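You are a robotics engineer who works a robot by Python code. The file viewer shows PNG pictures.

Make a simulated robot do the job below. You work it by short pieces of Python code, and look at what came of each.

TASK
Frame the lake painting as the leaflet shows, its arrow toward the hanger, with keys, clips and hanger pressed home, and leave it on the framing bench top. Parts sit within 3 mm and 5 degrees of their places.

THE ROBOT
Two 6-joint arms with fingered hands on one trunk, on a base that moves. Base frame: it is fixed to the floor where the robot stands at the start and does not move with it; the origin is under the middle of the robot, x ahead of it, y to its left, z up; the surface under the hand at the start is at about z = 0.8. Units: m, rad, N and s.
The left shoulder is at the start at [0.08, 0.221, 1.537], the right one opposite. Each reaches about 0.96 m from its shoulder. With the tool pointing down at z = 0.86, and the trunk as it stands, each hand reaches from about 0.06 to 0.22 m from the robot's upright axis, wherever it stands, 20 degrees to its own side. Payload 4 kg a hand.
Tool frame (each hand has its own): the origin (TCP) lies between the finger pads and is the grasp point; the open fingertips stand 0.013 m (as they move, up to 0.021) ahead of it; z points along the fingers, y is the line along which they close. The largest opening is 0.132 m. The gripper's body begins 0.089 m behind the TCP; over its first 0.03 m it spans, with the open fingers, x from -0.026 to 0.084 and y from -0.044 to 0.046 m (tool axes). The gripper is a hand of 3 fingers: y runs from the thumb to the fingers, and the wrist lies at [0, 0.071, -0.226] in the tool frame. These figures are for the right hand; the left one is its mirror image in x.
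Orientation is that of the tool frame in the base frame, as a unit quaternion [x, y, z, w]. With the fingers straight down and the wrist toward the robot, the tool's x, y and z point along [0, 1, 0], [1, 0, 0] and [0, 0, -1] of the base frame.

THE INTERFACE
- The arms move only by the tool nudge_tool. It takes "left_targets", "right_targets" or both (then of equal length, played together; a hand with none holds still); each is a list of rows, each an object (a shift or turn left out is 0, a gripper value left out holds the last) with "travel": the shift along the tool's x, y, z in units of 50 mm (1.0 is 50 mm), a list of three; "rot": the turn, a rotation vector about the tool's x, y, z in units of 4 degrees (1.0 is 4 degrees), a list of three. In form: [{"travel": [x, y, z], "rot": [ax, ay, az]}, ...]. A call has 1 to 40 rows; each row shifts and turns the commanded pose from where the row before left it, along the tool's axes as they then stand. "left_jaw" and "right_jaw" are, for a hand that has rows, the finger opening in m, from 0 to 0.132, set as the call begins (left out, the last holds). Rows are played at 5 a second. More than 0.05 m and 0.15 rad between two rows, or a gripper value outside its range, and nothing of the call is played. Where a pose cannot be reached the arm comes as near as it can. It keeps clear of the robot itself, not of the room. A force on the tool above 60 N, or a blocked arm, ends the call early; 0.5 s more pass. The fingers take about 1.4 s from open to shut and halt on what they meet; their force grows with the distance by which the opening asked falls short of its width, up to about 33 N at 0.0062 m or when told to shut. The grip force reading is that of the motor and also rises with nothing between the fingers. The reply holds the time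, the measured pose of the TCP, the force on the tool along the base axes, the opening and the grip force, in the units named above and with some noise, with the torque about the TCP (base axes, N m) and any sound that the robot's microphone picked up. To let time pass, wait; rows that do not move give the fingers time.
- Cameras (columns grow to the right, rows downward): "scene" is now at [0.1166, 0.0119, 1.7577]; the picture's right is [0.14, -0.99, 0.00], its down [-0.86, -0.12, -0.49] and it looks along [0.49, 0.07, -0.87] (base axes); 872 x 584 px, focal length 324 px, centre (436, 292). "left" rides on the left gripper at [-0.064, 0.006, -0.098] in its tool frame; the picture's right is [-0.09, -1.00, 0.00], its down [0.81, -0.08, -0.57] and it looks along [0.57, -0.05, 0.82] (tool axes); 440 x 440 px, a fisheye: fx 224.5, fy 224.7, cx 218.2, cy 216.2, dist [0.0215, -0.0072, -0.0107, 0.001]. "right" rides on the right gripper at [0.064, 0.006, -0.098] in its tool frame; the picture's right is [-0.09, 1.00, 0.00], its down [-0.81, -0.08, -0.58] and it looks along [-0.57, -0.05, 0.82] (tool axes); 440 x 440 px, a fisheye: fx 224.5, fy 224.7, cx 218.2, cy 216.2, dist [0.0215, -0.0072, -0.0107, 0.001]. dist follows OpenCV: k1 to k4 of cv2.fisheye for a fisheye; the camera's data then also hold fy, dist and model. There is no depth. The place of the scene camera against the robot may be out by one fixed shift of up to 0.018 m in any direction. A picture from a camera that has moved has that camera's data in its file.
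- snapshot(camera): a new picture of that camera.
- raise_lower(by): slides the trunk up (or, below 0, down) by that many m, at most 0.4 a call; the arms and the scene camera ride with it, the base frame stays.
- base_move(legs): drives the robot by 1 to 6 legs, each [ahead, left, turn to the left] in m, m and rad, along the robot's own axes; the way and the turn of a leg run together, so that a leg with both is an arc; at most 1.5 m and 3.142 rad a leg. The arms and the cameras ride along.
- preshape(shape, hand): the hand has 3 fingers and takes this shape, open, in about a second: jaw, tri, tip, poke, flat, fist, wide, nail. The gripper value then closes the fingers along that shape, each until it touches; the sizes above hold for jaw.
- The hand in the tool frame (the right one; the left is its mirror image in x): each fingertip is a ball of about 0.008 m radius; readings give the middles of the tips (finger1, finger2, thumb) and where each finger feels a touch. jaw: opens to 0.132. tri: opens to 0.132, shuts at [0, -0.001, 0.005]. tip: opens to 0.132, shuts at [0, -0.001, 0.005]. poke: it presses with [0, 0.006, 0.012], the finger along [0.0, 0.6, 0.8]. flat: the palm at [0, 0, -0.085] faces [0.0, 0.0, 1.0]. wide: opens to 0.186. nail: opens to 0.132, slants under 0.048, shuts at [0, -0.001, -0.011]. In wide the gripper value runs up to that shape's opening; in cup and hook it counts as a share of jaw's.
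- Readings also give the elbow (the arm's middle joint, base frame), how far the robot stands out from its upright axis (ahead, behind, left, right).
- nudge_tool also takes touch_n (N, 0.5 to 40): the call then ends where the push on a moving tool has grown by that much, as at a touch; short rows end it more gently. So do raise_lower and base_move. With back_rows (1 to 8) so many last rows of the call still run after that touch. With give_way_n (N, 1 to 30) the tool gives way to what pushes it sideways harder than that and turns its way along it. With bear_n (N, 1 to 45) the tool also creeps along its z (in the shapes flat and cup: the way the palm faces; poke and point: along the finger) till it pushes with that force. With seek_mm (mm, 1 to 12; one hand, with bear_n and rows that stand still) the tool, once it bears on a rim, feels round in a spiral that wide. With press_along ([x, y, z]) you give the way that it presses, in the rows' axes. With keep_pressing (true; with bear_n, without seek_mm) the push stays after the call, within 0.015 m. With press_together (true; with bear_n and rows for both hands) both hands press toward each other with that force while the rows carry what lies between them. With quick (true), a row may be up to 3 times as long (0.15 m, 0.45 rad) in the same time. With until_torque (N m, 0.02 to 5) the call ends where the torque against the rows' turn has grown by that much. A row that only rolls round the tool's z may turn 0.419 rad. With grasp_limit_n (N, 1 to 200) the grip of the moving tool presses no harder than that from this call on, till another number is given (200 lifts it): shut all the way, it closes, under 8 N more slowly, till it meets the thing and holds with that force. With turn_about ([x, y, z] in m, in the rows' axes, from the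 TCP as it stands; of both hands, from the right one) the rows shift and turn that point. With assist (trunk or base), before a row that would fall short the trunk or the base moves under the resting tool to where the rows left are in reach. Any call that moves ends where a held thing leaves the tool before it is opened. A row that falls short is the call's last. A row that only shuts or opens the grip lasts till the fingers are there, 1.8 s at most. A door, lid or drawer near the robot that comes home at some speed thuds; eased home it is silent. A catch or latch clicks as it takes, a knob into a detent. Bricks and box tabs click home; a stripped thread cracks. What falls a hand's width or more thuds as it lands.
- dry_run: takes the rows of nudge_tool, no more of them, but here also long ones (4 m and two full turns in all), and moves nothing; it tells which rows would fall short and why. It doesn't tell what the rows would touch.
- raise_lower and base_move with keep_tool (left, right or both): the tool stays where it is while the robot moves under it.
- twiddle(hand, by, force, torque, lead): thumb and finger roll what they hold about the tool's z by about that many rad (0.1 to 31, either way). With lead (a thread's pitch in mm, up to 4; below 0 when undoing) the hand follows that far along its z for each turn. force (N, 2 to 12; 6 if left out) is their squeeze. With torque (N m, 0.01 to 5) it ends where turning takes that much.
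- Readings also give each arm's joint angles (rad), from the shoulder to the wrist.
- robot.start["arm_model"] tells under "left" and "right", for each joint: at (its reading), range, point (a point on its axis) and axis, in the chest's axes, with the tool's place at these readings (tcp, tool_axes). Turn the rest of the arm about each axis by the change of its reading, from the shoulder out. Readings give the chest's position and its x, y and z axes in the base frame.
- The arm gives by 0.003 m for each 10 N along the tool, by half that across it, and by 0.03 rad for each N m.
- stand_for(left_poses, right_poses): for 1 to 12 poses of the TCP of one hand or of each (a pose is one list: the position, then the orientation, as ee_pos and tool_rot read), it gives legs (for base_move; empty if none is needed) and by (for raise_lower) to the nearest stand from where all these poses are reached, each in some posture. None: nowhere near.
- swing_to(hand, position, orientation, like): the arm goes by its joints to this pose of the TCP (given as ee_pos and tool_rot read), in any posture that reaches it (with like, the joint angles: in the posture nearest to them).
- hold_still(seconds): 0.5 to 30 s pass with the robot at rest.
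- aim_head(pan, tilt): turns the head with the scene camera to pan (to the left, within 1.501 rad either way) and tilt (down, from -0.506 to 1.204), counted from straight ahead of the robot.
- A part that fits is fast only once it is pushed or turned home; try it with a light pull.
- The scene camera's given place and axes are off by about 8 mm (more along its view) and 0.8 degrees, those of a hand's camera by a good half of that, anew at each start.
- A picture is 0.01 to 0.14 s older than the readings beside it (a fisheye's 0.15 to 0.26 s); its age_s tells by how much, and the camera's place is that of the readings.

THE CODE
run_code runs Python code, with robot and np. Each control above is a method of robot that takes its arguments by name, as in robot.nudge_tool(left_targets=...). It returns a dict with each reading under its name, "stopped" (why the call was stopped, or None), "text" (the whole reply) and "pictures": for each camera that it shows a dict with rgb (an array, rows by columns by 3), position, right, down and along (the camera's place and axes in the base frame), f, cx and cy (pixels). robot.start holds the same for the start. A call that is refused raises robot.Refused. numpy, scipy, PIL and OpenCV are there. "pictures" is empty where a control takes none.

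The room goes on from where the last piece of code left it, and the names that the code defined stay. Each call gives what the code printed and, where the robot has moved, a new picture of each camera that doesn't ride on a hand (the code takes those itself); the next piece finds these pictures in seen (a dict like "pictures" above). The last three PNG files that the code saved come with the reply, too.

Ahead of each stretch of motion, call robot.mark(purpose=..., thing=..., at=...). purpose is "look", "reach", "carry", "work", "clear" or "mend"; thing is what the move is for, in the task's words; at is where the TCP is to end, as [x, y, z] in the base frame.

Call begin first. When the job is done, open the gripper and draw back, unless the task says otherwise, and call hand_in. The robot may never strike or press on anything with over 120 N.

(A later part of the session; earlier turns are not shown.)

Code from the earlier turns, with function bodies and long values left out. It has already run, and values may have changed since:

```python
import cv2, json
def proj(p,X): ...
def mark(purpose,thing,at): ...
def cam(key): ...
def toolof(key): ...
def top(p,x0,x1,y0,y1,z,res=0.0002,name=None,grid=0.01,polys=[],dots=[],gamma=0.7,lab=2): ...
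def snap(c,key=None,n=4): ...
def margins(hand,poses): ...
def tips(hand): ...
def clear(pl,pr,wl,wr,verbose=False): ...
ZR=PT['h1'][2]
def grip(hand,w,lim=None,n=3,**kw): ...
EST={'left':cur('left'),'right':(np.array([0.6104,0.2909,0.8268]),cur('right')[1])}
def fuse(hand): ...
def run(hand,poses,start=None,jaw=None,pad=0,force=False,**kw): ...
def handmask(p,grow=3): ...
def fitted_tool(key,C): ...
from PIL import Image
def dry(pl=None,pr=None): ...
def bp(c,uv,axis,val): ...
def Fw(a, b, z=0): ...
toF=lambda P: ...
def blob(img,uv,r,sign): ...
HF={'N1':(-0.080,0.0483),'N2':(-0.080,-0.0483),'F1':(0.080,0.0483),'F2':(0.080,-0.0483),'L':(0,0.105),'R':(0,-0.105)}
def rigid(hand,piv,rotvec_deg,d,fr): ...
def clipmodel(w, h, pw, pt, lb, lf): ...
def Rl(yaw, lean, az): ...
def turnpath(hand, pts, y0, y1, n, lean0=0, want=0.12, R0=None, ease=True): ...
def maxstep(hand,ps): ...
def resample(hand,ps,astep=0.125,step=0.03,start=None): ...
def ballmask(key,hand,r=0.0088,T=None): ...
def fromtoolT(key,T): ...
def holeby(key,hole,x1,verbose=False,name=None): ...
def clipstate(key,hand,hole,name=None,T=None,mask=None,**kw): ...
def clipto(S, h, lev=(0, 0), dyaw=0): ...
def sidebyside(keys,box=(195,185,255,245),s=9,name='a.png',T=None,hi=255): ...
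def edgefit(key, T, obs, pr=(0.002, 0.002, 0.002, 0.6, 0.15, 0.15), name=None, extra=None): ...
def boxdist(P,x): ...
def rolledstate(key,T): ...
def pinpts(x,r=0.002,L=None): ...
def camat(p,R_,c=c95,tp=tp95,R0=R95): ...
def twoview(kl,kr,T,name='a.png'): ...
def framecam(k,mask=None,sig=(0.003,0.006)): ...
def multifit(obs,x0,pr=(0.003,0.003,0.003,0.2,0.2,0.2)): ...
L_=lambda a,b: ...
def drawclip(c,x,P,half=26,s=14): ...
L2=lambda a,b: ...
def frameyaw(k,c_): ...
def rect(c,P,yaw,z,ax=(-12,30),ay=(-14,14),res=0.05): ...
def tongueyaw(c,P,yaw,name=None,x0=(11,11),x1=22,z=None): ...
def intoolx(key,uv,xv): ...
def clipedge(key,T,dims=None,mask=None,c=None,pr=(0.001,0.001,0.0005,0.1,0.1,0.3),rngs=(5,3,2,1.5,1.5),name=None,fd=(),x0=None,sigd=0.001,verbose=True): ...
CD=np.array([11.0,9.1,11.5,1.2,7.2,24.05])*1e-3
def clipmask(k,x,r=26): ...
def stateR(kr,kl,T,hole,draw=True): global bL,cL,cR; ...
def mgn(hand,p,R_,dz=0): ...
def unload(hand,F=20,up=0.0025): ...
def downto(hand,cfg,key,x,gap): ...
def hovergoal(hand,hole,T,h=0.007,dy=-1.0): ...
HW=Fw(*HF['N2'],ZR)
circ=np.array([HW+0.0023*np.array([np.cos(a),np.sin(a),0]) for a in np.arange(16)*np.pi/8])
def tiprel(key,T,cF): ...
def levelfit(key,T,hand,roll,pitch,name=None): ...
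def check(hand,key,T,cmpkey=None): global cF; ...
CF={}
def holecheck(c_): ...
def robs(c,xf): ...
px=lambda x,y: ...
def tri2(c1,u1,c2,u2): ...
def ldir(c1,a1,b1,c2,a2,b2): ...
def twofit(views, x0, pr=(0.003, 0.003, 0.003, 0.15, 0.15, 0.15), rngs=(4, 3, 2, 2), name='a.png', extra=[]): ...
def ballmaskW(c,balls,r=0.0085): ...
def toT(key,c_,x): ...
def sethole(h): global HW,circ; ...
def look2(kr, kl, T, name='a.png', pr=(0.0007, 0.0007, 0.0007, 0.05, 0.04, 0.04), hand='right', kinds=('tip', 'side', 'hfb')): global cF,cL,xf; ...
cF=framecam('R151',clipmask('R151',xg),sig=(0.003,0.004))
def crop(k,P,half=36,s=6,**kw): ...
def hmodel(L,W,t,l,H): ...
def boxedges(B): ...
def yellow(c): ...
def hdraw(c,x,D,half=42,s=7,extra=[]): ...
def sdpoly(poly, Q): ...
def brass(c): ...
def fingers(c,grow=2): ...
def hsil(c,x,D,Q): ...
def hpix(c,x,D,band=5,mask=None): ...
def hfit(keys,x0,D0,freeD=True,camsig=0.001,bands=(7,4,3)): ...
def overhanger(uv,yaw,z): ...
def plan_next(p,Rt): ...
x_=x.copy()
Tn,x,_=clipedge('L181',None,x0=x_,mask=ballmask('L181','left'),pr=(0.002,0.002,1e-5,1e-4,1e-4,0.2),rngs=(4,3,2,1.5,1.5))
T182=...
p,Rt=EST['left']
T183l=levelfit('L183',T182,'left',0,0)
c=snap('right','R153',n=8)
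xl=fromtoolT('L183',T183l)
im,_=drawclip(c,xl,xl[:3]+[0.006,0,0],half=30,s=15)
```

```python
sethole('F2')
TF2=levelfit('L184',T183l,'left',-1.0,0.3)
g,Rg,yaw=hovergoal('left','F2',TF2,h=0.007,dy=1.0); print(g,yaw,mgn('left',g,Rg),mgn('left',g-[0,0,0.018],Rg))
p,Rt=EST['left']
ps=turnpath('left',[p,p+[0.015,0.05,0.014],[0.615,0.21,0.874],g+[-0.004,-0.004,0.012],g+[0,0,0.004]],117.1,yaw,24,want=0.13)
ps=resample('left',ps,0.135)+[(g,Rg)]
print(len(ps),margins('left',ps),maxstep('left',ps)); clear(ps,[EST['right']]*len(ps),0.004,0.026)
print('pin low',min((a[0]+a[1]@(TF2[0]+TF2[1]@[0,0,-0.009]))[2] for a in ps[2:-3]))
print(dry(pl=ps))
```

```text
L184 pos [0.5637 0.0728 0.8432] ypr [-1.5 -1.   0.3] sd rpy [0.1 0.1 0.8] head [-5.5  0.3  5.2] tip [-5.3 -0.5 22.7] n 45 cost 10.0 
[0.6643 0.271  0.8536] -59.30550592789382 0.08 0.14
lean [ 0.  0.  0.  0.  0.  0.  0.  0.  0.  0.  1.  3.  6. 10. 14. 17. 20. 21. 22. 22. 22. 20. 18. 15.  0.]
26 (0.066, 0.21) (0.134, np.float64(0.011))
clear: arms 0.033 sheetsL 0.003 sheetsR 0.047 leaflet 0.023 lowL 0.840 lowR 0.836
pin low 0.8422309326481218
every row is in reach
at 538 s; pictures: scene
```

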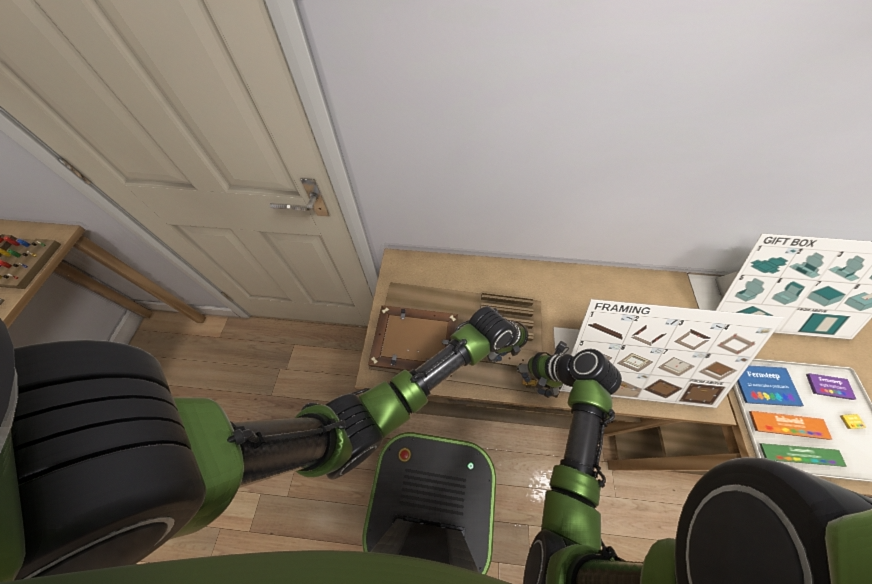

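```python
g,Rg,yaw=hovergoal('left','F2',TF2,h=0.005,dy=0.3); print(g,yaw,mgn('left',g,Rg))
for y in (60,30,0,-20,-40,-50,-60):
    P=np.array([0.64,0.25,0.866]) if y<10 else np.array([0.6,0.18,0.87]); az=np.degrees(np.arctan2(P[1]-0.42,P[0]-0.217))
    print(y,[mgn('left',P,Rl(y,l,az)) for l in (0,5,10,15,20,25)])
```

```text
[0.6644 0.271  0.8516] -60.00550592789381 0.09
60 [np.float64(0.39), np.float64(0.45), np.float64(0.5), np.float64(0.57), np.float64(0.64), np.float64(0.71)]
30 [np.float64(0.13), np.float64(0.18), np.float64(0.23), np.float64(0.29), np.float64(0.36), np.float64(0.43)]
0 [np.float64(-0.07), np.float64(-0.03), np.float64(0.02), np.float64(0.08), np.float64(0.15), np.float64(0.23)]
-20 [np.float64(-0.1), np.float64(-0.06), np.float64(-0.01), np.float64(0.05), np.float64(0.12), np.float64(0.2)]
-40 [np.float64(-0.08), np.float64(-0.04), np.float64(0.01), np.float64(0.07), np.float64(0.14), np.float64(0.22)]
-50 [np.float64(-0.05), np.float64(-0.01), np.float64(0.04), np.float64(0.1), np.float64(0.17), np.float64(0.25)]
-60 [np.float64(-0.0), np.float64(0.04), np.float64(0.09), np.float64(0.15), np.float64(0.22), np.float64(0.29)]
at 538 s; pictures: none, as the robot has not moved
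```

```python
from scipy.interpolate import PchipInterpolator as PI
def keypath(hand,K,n):
    # K rows: s, u, v, z, yaw, lean
    K=np.array(K,float); V=PI(K[:,0],K[:,1:])(np.linspace(0,1,n+1)[1:]); sh=np.array([0.217,0.42 if hand=='left' else -0.017])
    return [(v[:3],Rl(v[3],v[4],np.degrees(np.arctan2(v[1]-sh[1],v[0]-sh[0])))) for v in V]
def cliplow(ps,T):
    hd,pl=clipmodel(*CD); P=np.r_[pl,[[0,0,-0.009]]]@T[1].T+T[0]
    return np.array([(a[0]+P@a[1].T)[:,2].min() for a in ps])
K=[[0,*p,117.1,0],[0.15,0.572,0.115,0.868,88,0],[0.35,0.605,0.19,0.868,44,4],[0.58,0.645,0.245,0.864,-6,16],[0.78,0.660,0.266,0.860,-48,15],[0.9,0.664,0.2705,0.856,yaw,6],[1,*g,yaw,0]]
ps=keypath('left',K,28); print(margins('left',ps),maxstep('left',ps)); print([mgn('left',*a) for a in ps]); print(cliplow(ps,TF2).round(3)); clear(ps,[EST['right']]*len(ps),0.004,0.026); print(dry(pl=ps))
```

```text
(0.079, 0.19) (0.146, np.float64(0.016))
[np.float64(0.47), np.float64(0.63), np.float64(0.64), np.float64(0.63), np.float64(0.62), np.float64(0.6), np.float64(0.51), np.float64(0.42), np.float64(0.34), np.float64(0.26), np.float64(0.2), np.float64(0.16), np.float64(0.13), np.float64(0.12), np.float64(0.11), np.float64(0.1), np.float64(0.08), np.float64(0.08), np.float64(0.09), np.float64(0.1), np.float64(0.12), np.float64(0.14), np.float64(0.14), np.float64(0.13), np.float64(0.12), np.float64(0.1), np.float64(0.09), np.float64(0.09)]
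[0.838 0.841 0.844 0.845 0.845 0.845 0.845 0.845 0.846 0.846 0.846 0.845 0.845 0.844 0.844 0.843 0.842 0.841 0.84  0.839 0.838 0.837 0.836 0.835 0.833 0.832 0.83  0.829]
clear: arms 0.033 sheetsL 0.003 sheetsR 0.047 leaflet 0.023 lowL 0.838 lowR 0.836
every row is in reach
at 538 s; pictures: scene
```

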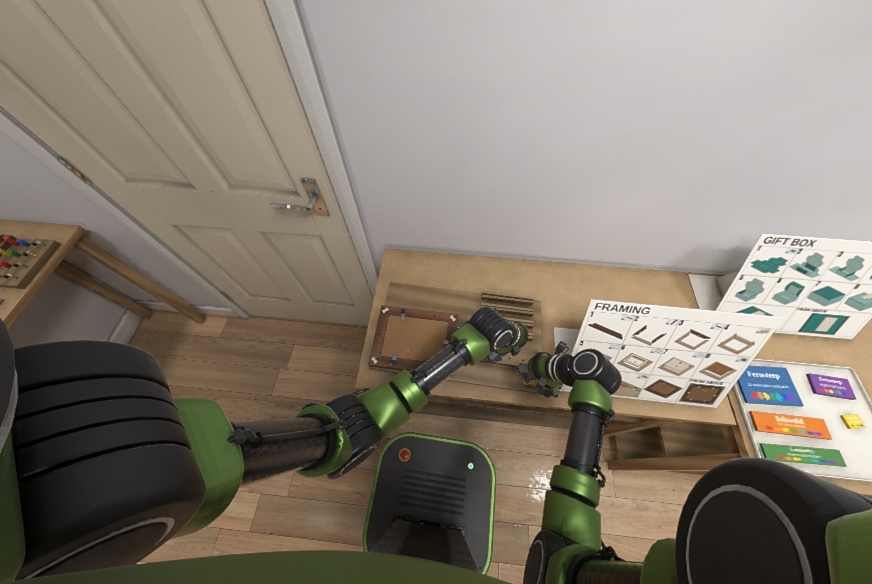

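```python
g=g+[0,0,0.0012]; K[-1]=[1,*g,yaw,0]; K[-2][3]=0.857
ps=keypath('left',K,29)
mark('carry','clip',g)
r=run('left',ps,pad=4)
xf,e=check('left','L185',TF2)
sidebyside(['L184','L185'],box=(180,135,260,230),s=9,T=TF2)
im,_=drawclip(cF,xf,xf[:3]+[-0.006,0,0],half=40,s=11); Image.fromarray(im).save('c.png')
Image.fromarray(cv2.resize(cam('L185')['rgb'],None,fx=2,fy=2,interpolation=cv2.INTER_CUBIC)).save('b.png')
print(frameyaw('L185',cF)); print(tips('left').round(4))
```

```text
t 545.0 stopped None rows 33 margin 0.08
  | left_touch: [[-0.0096, 0.0054, 0.0067], -, [-0.0045, -0.0056, 0.0054]]
left pos [0.6641 0.2708 0.853 ] yaw -59.98 z [ 0.0175 -0.0352 -0.9992] F [0.7 0.3 0. ] T [-0.   -0.01 -0.05] w 0.0024 g 4.6 q [-0.4   0.41  1.   -0.4  -1.94 -0.69]
   fused [0.664  0.2711 0.8532] err mm [-0.4  0.1  0.4] deg [-0.24  0.02  0.03]
cam d [ 0.2  1.  -1.6]
origin [-0.6  1.4 14.2] tip [-0.6  1.6  5.2] [-178.5   -0.9    0.2]
(array([0.5786, 0.3142]), np.float64(1.12))
[[-0.0126  0.0114  0.0059]
 [ 0.0123  0.0053  0.0031]
 [ 0.0006 -0.0106  0.0039]]
at 545 s; pictures: scene, a.png, c.png, b.png
```

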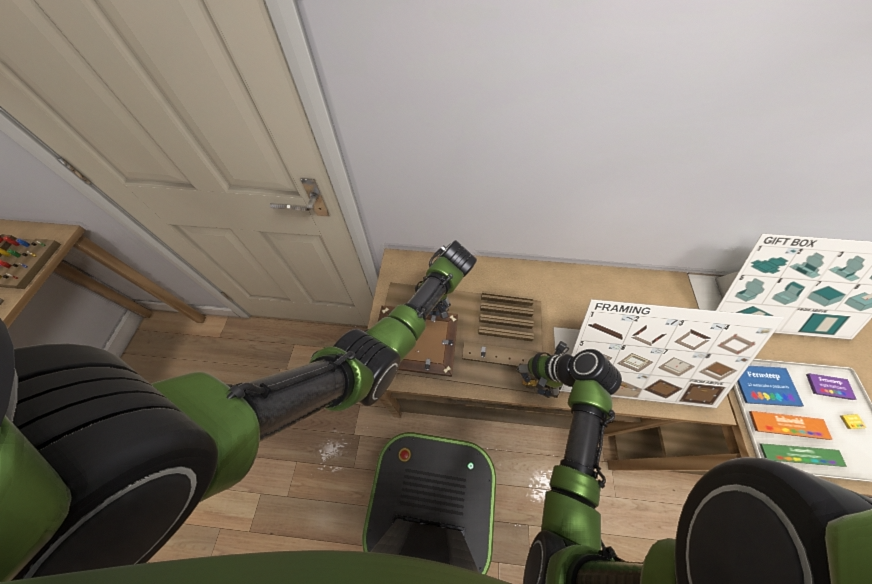

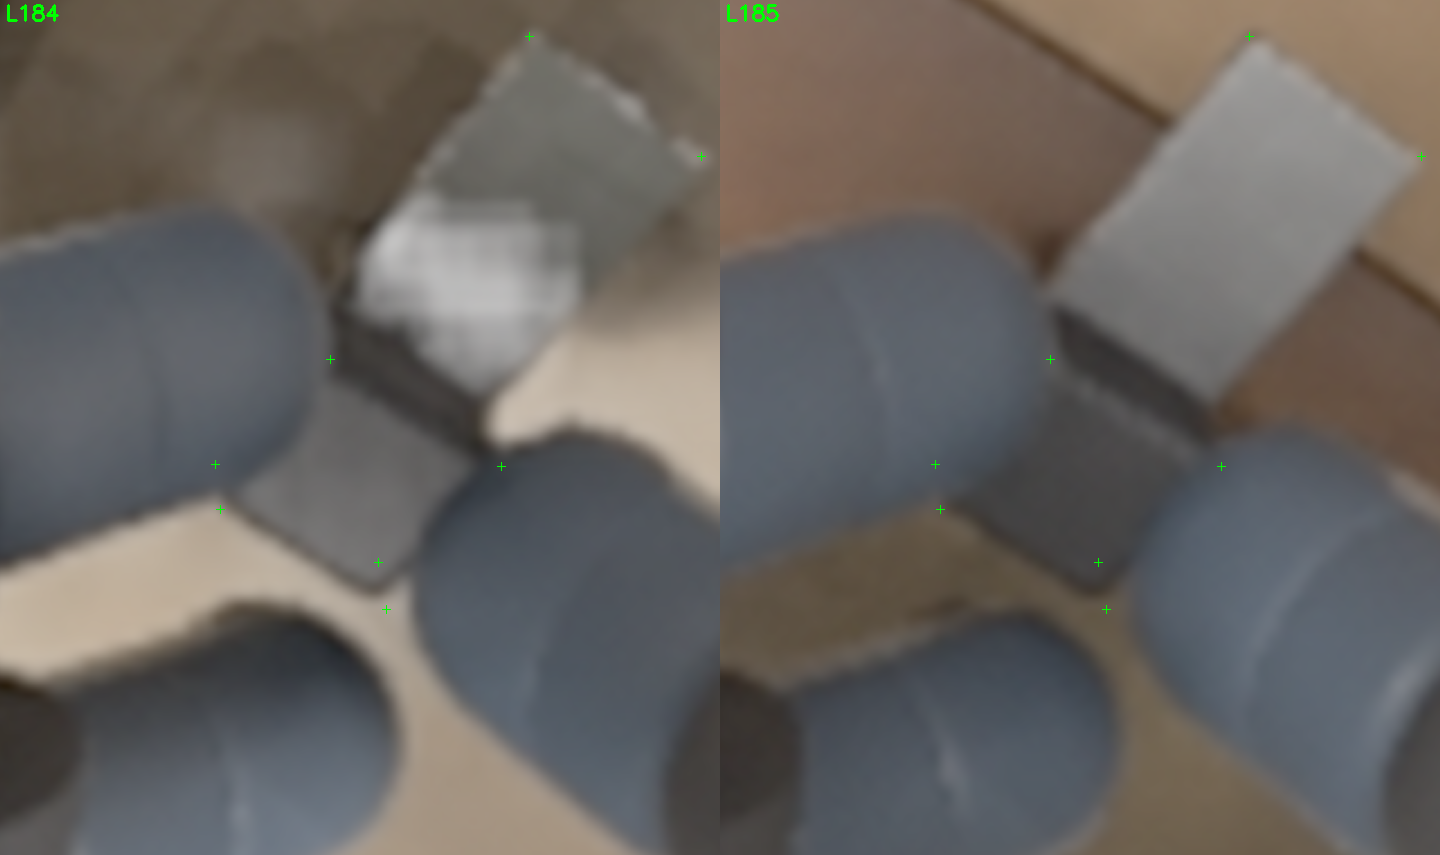

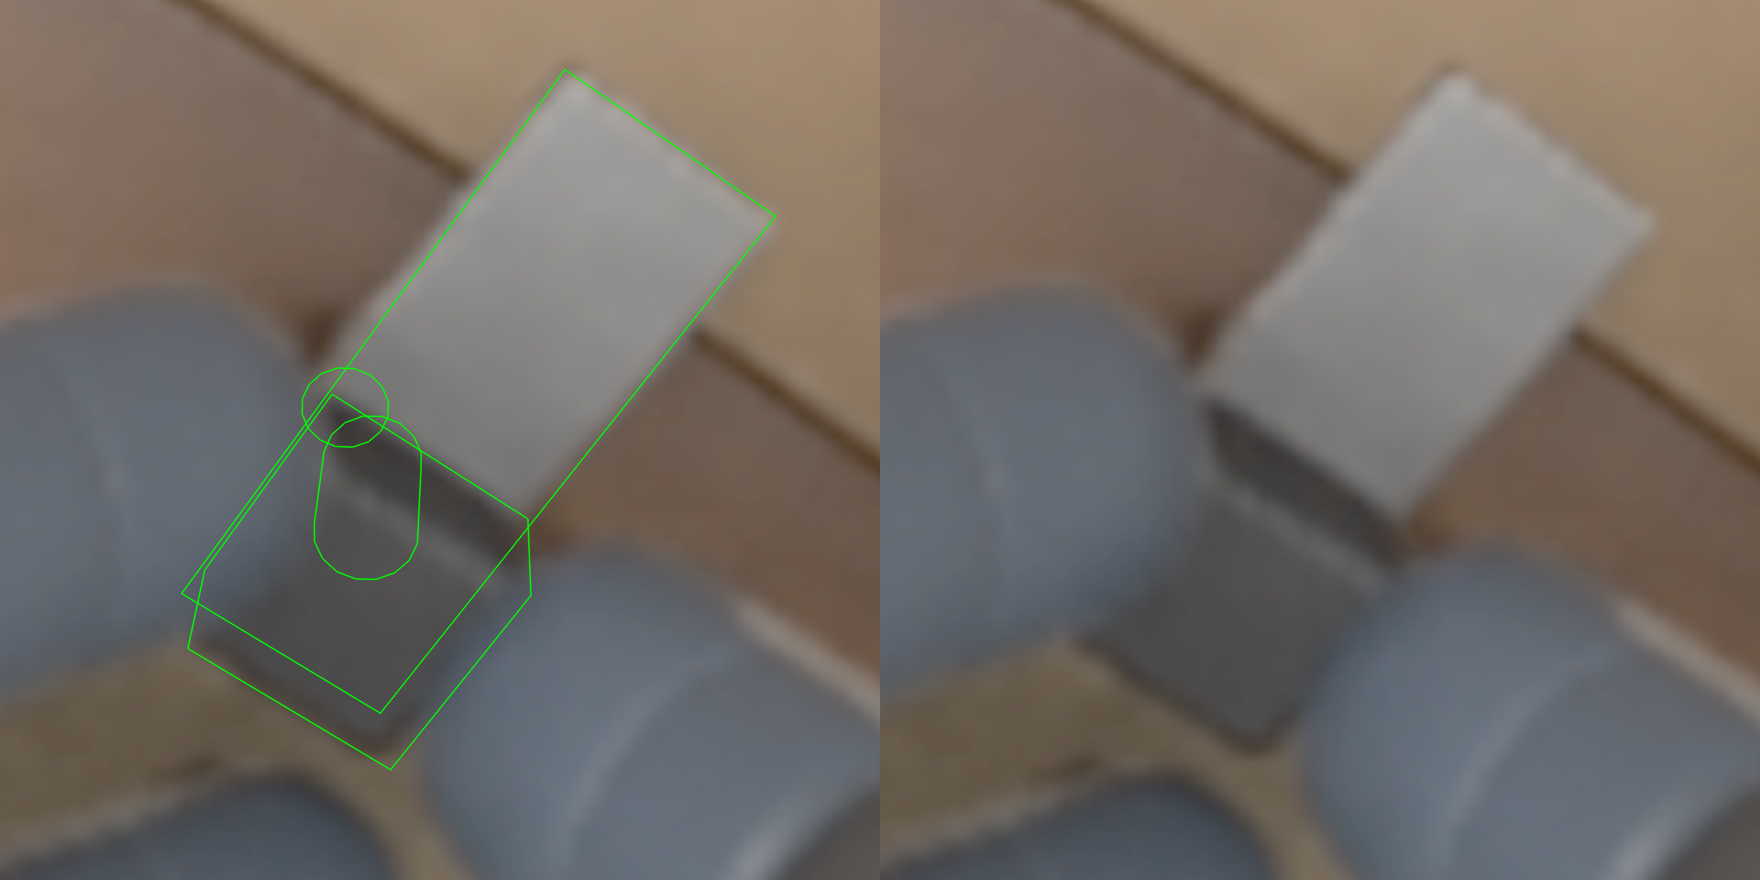

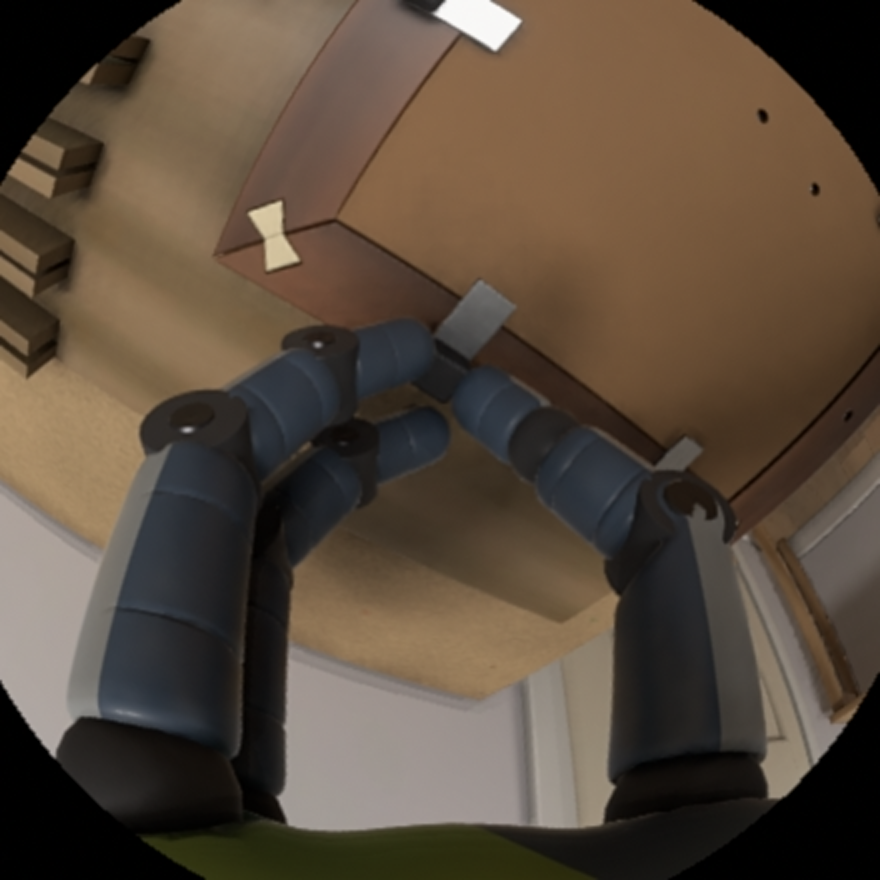

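```python
Tf,x_,_=clipedge('L185',TF2,mask=ballmask('L185','left'),pr=(0.001,0.001,0.0004,0.1,0.1,0.2),rngs=(3,2,1.5,1.5),name='a.png'); tiprel('L185',Tf,cF)
Tl=levelfit('L185',TF2,'left',0,0); tiprel('L185',Tl,cF)
Tl2=levelfit('L185',TF2,'left',2,0); tiprel('L185',Tl2,cF)
def holes(k,c_,names=('F2','L')):
    out=[]
    for nm in names:
        a,b=HF[nm] if nm in HF else {'H1':(-0.0359,-0.0165),'H2':(-0.0358,0.0132)}[nm]; P=Fw(a,b,ZR); uv=proj(c_,P); D=np.linalg.norm(P-c_['position'])
        if np.hypot(*(uv-218))>215 or uv.min()<10 or uv.max()>428 or D>0.2 or fingers(c_,4)[int(uv[1]),int(uv[0])]: continue
        q=blob(c_['rgb'],uv,225*0.003/D+2.2,-1); out.append('%s %s'%(nm,((toF(bp(c_,q,2,ZR))-[a,b])*1e3).round(1)))
    print(k,out)
for k in ('L160','L161','L162','L163','L166','L172','L175'):
    holes(k,framecam(k,handmask(cam(k)),sig=(0.003,0.004)),('F2','L','H1'))
for k in ('R114','R117'): holes(k,CF[k],('F2',))
holes('L185',cF,('H1','H2'))
rectF=lambda a,b:np.array([Fw(sa*a,sb*b,ZR) for sa,sb in ((-1,-1),(1,-1),(1,1),(-1,1))])
c162=framecam('L162',handmask(cam('L162')),sig=(0.003,0.004))
ims=[top(c_,0.59,0.68,0.19,0.335,ZR,res=0.00016,polys=[circ,rectF(0.09375,0.11875),rectF(0.0663,0.0913)],grid=0) for c_ in (c162,cF)]
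Image.fromarray(np.hstack(ims)).save('b.png')
```

```text
L185 pos [0.6597 0.2675 0.8395] ypr [178.2   1.1   1.8] sd rpy [2.6 1.9 0.9] head [-5.7  0.8  5.5] tip [-5.3  0.7 23. ] n 49 cost 4.2 
origin [-0.3  0.6 14. ] tip [-0.   0.4  5. ] [178.2   1.    1.7]
L185 pos [0.6595 0.2675 0.8395] ypr [178.5   0.    0. ] sd rpy [0.1 0.1 0.8] head [-5.7  1.   5.5] tip [-5.6  0.4 23. ] n 49 cost 4.9 
origin [-0.4  0.6 14. ] tip [-0.4  0.6  5. ] [178.5  -0.1  -0.1]
L185 pos [0.6595 0.2674 0.8395] ypr [178.4   2.    0.1] sd rpy [0.1 0.1 0.8] head [-5.6  0.8  5.4] tip [-5.8  0.7 22.9] n 49 cost 4.8 
origin [-0.4  0.5 14.1] tip [-0.4  0.2  5.1] [178.4   1.9   0. ]
L160 ['F2 [0.2 0.2]']
L161 ['F2 [0.2 0.1]']
L162 ['F2 [0.2 0.2]']
L163 ['F2 [0.1 0. ]', 'H1 [0.2 0.9]']
L166 ['F2 [ 0.1 -0.1]', 'H1 [0.2 1.1]']
L172 ['L [-0.  -0.3]']
L175 ['L [-0.2 -0.9]']
R114 ['F2 [0.  0.3]']
R117 ['F2 [0.  0.4]']
L185 []
at 545 s; pictures: a.png, b.png
```

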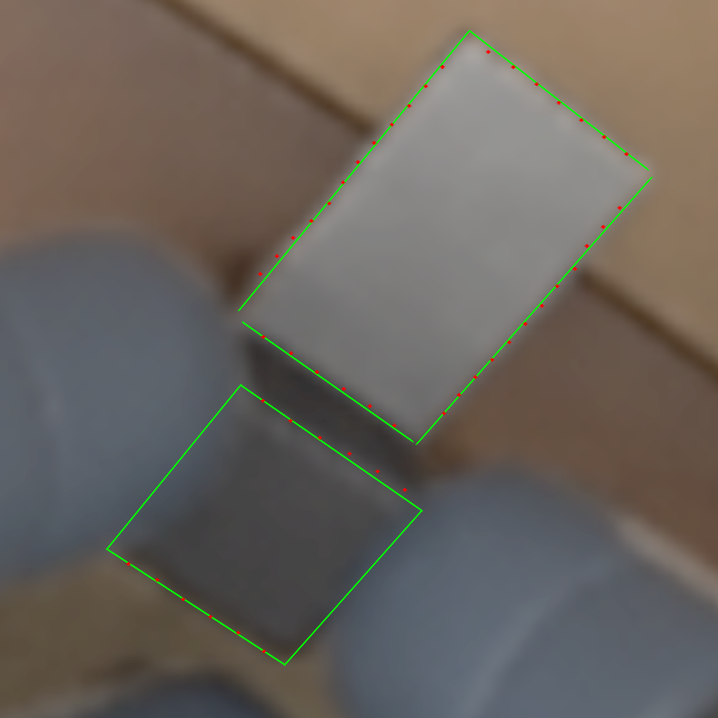

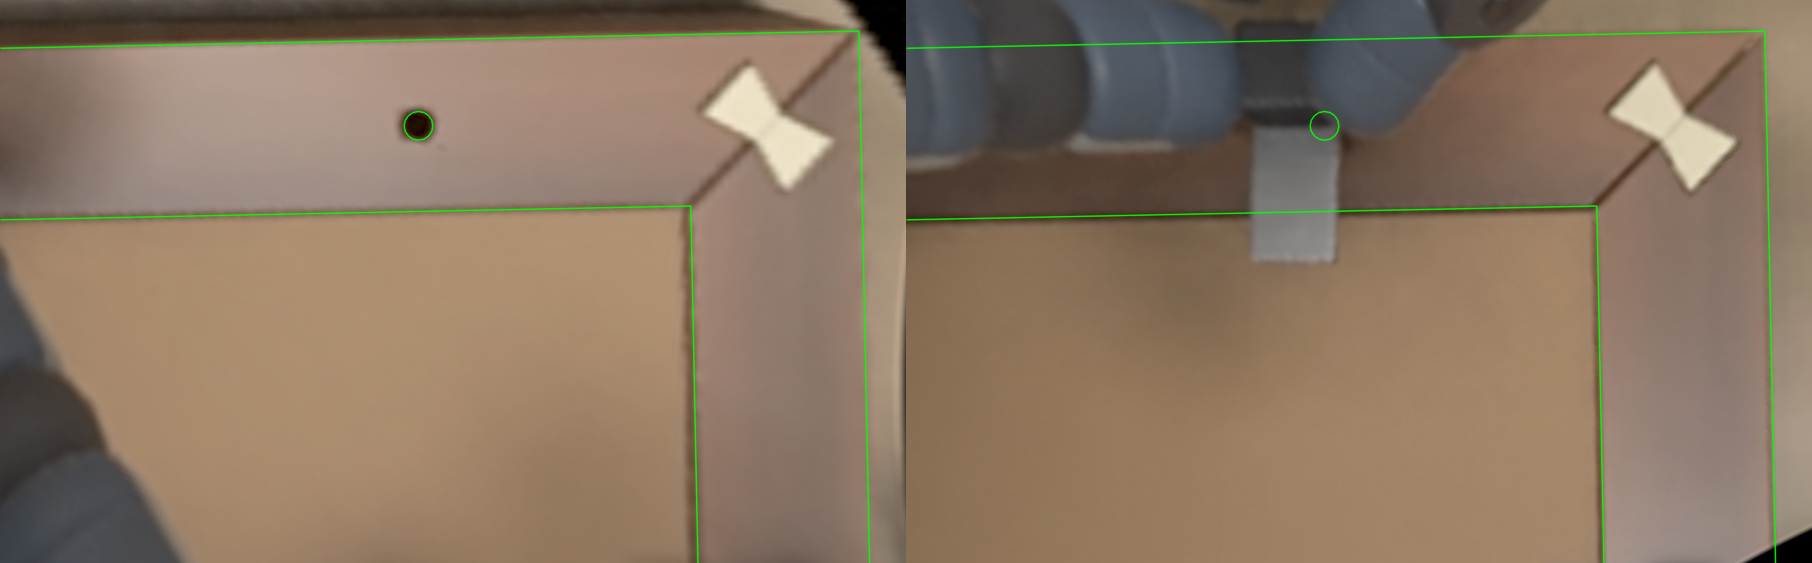

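```python
TF2=levelfit('L185',Tl,'left',0.5,0.7)
def pinpiv(hand,T): p,Rt=EST[hand]; return p+Rt@(T[0]+T[1]@[0,0,-0.009])
ps=rigid('left',pinpiv('left',TF2),[0,0,3.5],[0.0003,-0.0003,-0.0034],[0.35,0.7,1.0])
mark('carry','clip',ps[-1][0])
r=run('left',ps,pad=4)
def check1(hand,key,T,cmp=None,roll=0,pitch=0):
    global cF
    snap(hand,key,n=6); cF=framecam(key,clipmask(key,fromtoolT(key,T)),sig=(0.003,0.004)); print('cam d',((cF['position']-cam(key)['position'])*1e3).round(1),'tcp rel',((fitted_tool(key,{key:cF})[0]-HW)*1e3).round(1))
    xf,e=tiprel(key,T,cF)
    Tf,_,_=clipedge(key,T,mask=ballmask(key,hand),pr=(0.001,0.001,0.0008,0.06,0.06,0.2),rngs=(3,2,1.5,1.5),name='b.png'); tiprel(key,Tf,cF)
    if cmp: sidebyside([cmp,key],box=(180,135,260,230),s=9,T=T)
    return xf,e,Tf
xf,e,Tf=check1('left','L186',TF2,'L185')
```

```text
L185 pos [0.6596 0.2675 0.8393] ypr [178.2   0.5   0.7] sd rpy [0.1 0.1 0.8] head [-5.6  1.   5.6] tip [-5.5  0.6 23.1] n 49 cost 3.8 
t 546.5 stopped None rows 7 margin 0.079
  | left_touch: [[-0.0088, 0.0059, 0.0064], -, [-0.0036, -0.0046, 0.0052]]
left pos [0.6643 0.2718 0.8492] yaw -56.72 z [ 0.0156 -0.0312 -0.9994] F [-0.1 -1.3  0.2] T [0.   0.03 0.  ] w 0.0024 g 4.4 q [-0.4   0.43  0.96 -0.37 -1.94 -0.63]
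   fused [0.6643 0.2713 0.8492] err mm [ 0.2  0.3 -0.4] deg [ 0.12  0.19 -0.23]
cam d [ 0.4  1.6 -2. ] tcp rel [ 4.6  4.6 23.6]
origin [0.6 0.5 9.5] tip [0.7 0.5 0.5] [-178.5    0.2    0.5]
L186 pos [0.6604 0.2668 0.835 ] ypr [-178.4    0.9    0.9] sd rpy [2.2 1.7 0.8] head [-5.5  0.8  5.9] tip [-5.3  0.6 23.4] n 49 cost 2.6 
origin [0.7 0.7 9.2] tip [0.9 0.6 0.2] [-178.3    0.7    0.9]
at 547 s; pictures: scene, b.png, a.png
```

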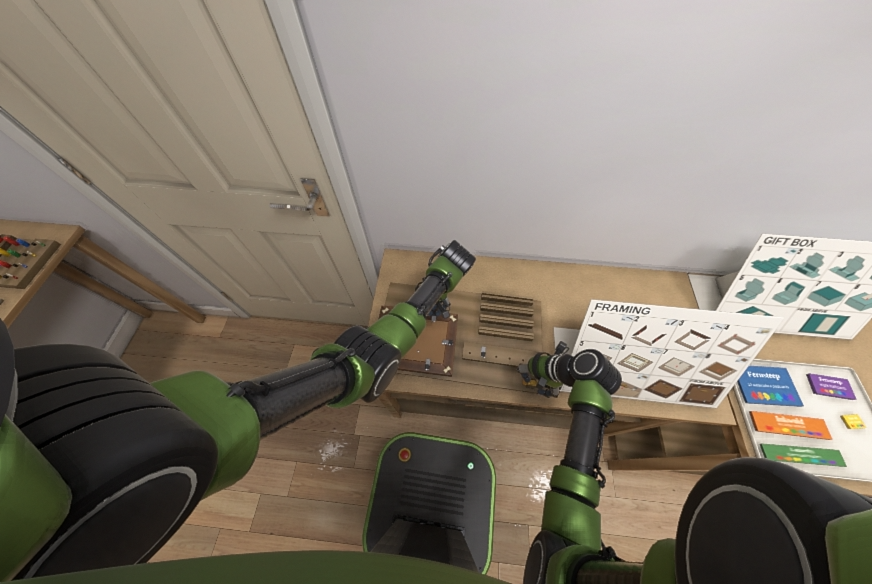

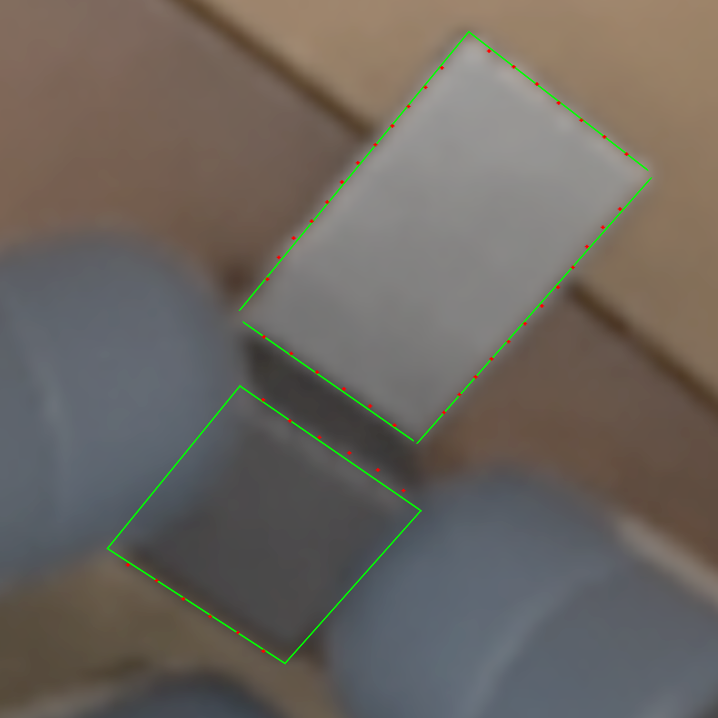

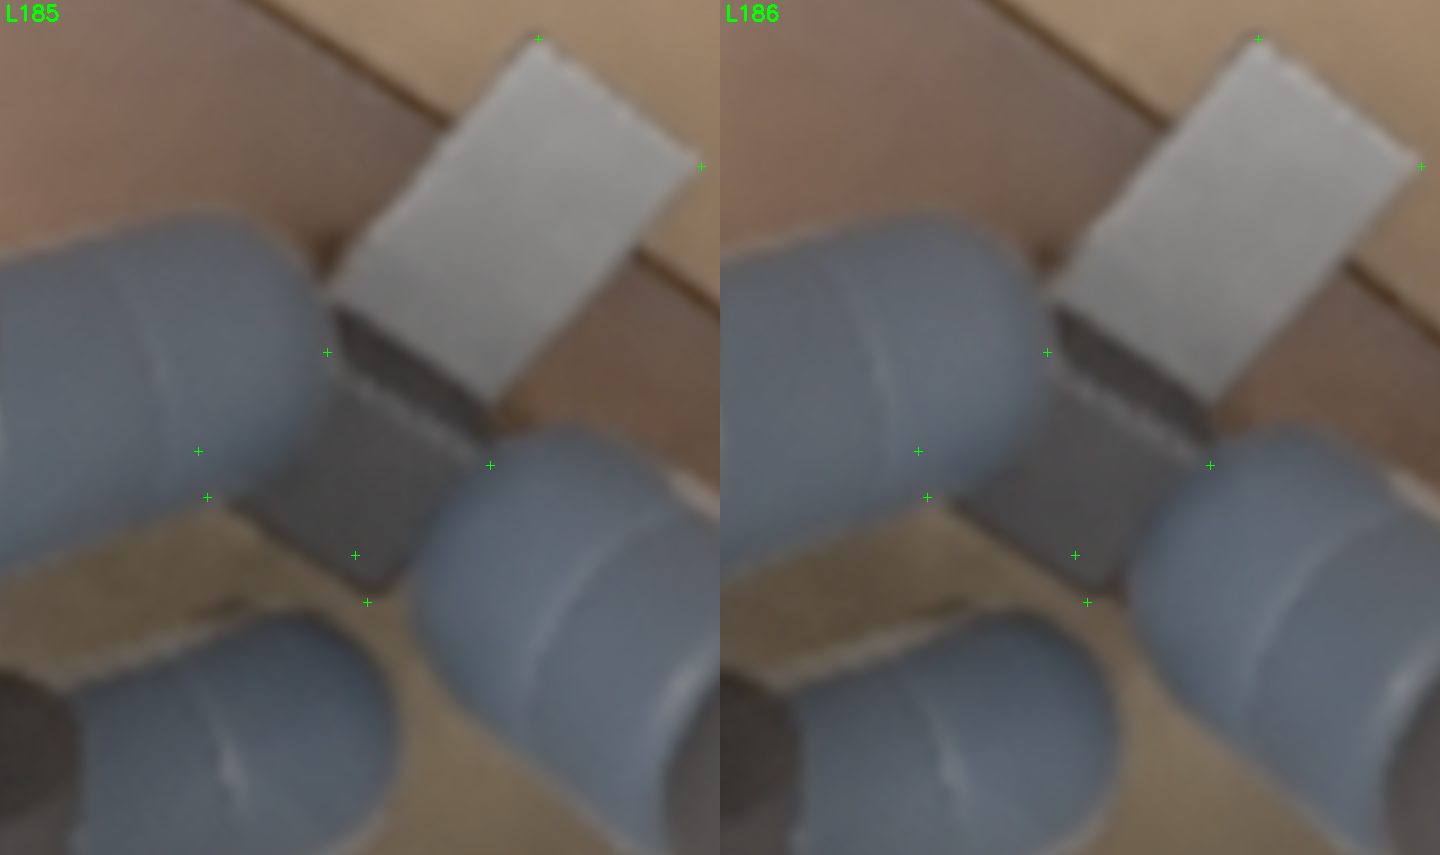

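```python
p,Rt=EST['left']; d=np.array([-0.0004,-0.0002,0])
g=p+d+[0,0,-0.003]
mark('carry','clip',g)
r=run('left',[(p+d+[0,0,-z],Rt) for z in (0.0001,0.0006,0.0014,0.0022,0.003)],pad=3,touch_n=3)
xf,e,Tf=check1('left','L187',TF2,'L186'); print(tips('left').round(4))
```

```text
t 548.3 stopped None rows 8 margin 0.078
  | left_touch: [[-0.0093, 0.0066, 0.0057], -, [-0.0046, -0.0049, 0.0041]]
left pos [0.665  0.2719 0.8467] yaw -56.83 z [ 0.018  -0.0327 -0.9993] F [ 1.  -0.   2.6] T [-0.01  0.03 -0.03] w 0.0026 g 3.9 q [-0.4   0.43  0.96 -0.37 -1.94 -0.62]
   fused [0.6641 0.2703 0.8476] err mm [ 0.3 -0.5  0.9] deg [-0.09 -0.07 -0.07]
cam d [ 0.5  3.  -2.8] tcp rel [ 3.6  4.  21.9]
origin [-0.5 -0.1  7.8] tip [-0.4 -0.1 -1.1] [-178.5    0.2    0.4]
L187 pos [0.6592 0.2647 0.8349] ypr [-178.1    1.5    0.6] sd rpy [2.1 1.7 0.8] head [-5.4  0.7  5.1] tip [-5.4  0.6 22.6] n 48 cost 3.5 
origin [-0.4  0.1  8.4] tip [-0.3 -0.1 -0.6] [-178.1    1.2    0.5]
[[-0.0126  0.0114  0.0059]
 [ 0.0123  0.0053  0.0031]
 [ 0.0006 -0.0106  0.0039]]
at 548 s; pictures: scene, b.png, a.png
```

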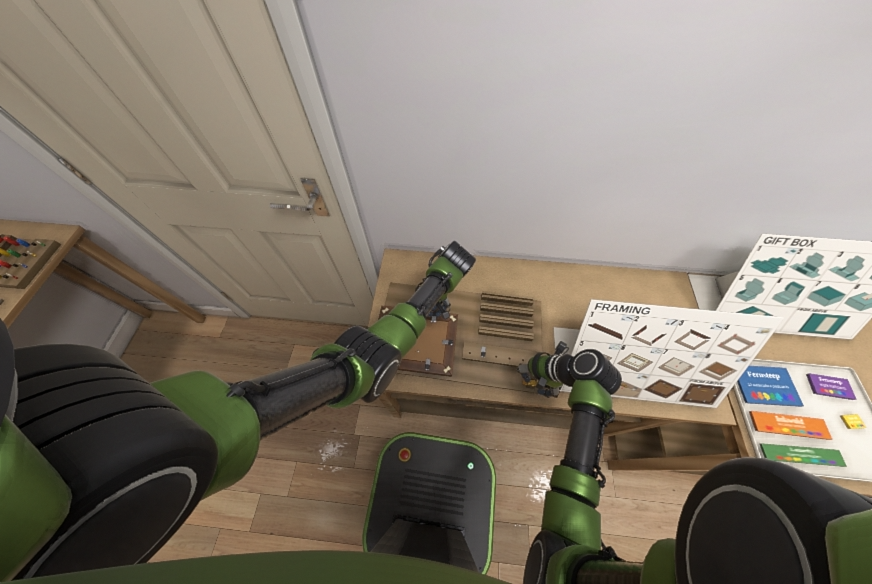

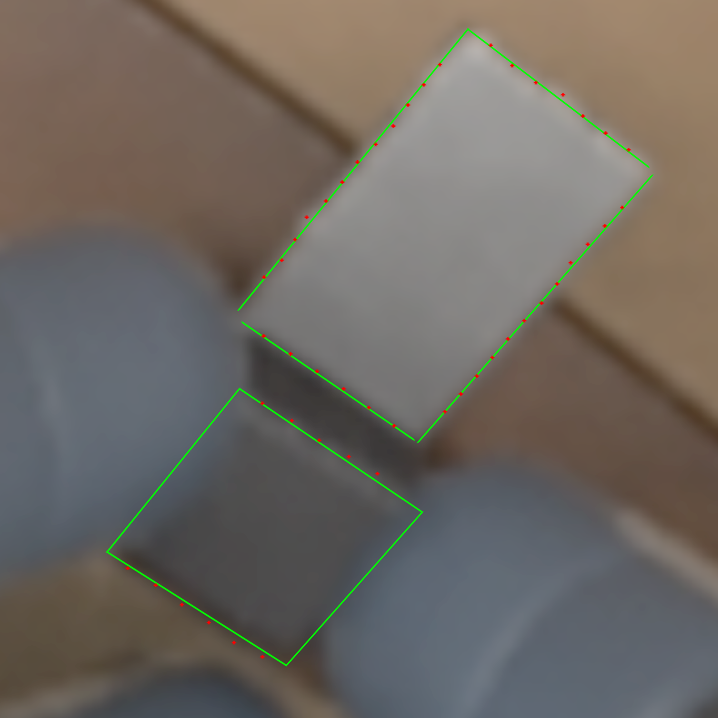

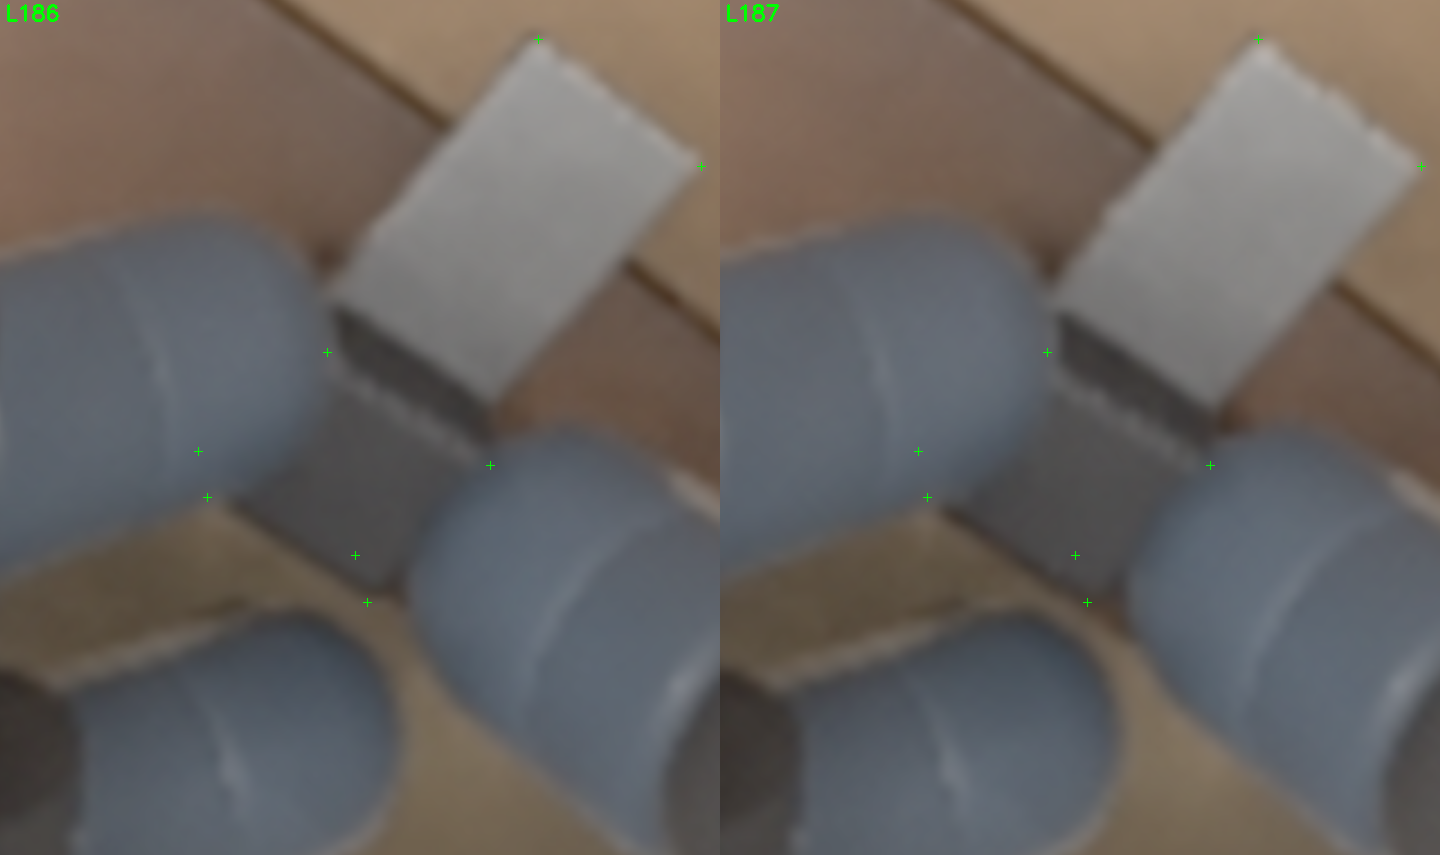

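```python
p,Rt=EST['left']; d=np.array([0.0007,0.0003,0])
g=p+d+[0,0,0.002]
mark('mend','clip',g)
r=run('left',[(p+[0,0,0.002],Rt),(g,Rt)],pad=3)
xf,e,Tf=check1('left','L188',TF2,'L186'); print(tips('left').round(4))
```

```text
t 549.4 stopped None rows 5 margin 0.083
  | left_touch: [[-0.0086, 0.006, 0.0053], -, [-0.0034, -0.0047, 0.0046]]
left pos [0.6647 0.2721 0.8485] yaw -56.72 z [ 0.0152 -0.0293 -0.9995] F [-0.2 -0.1  0. ] T [-0.01  0.01 -0.01] w 0.0026 g 4.6 q [-0.4   0.43  0.96 -0.37 -1.94 -0.63]
   fused [0.6644 0.2715 0.8486] err mm [-0.1  0.4 -0. ] deg [0.14 0.03 0.08]
cam d [ 0.3  1.7 -2.5] tcp rel [ 4.1  4.8 22.5]
origin [0.1 0.7 8.4] tip [ 0.2  0.7 -0.6] [-178.4    0.2    0.5]
L188 pos [0.6601 0.2669 0.8346] ypr [-178.1    1.4    0.8] sd rpy [2.1 1.7 0.8] head [-5.5  0.7  5.7] tip [-5.5  0.6 23.2] n 49 cost 3.0 
origin [0.1 0.8 8.3] tip [ 0.2  0.7 -0.7] [-178.1    1.2    0.6]
[[-0.0126  0.0114  0.0059]
 [ 0.0123  0.0053  0.0031]
 [ 0.0006 -0.0106  0.0039]]
at 549 s; pictures: scene, b.png, a.png
```

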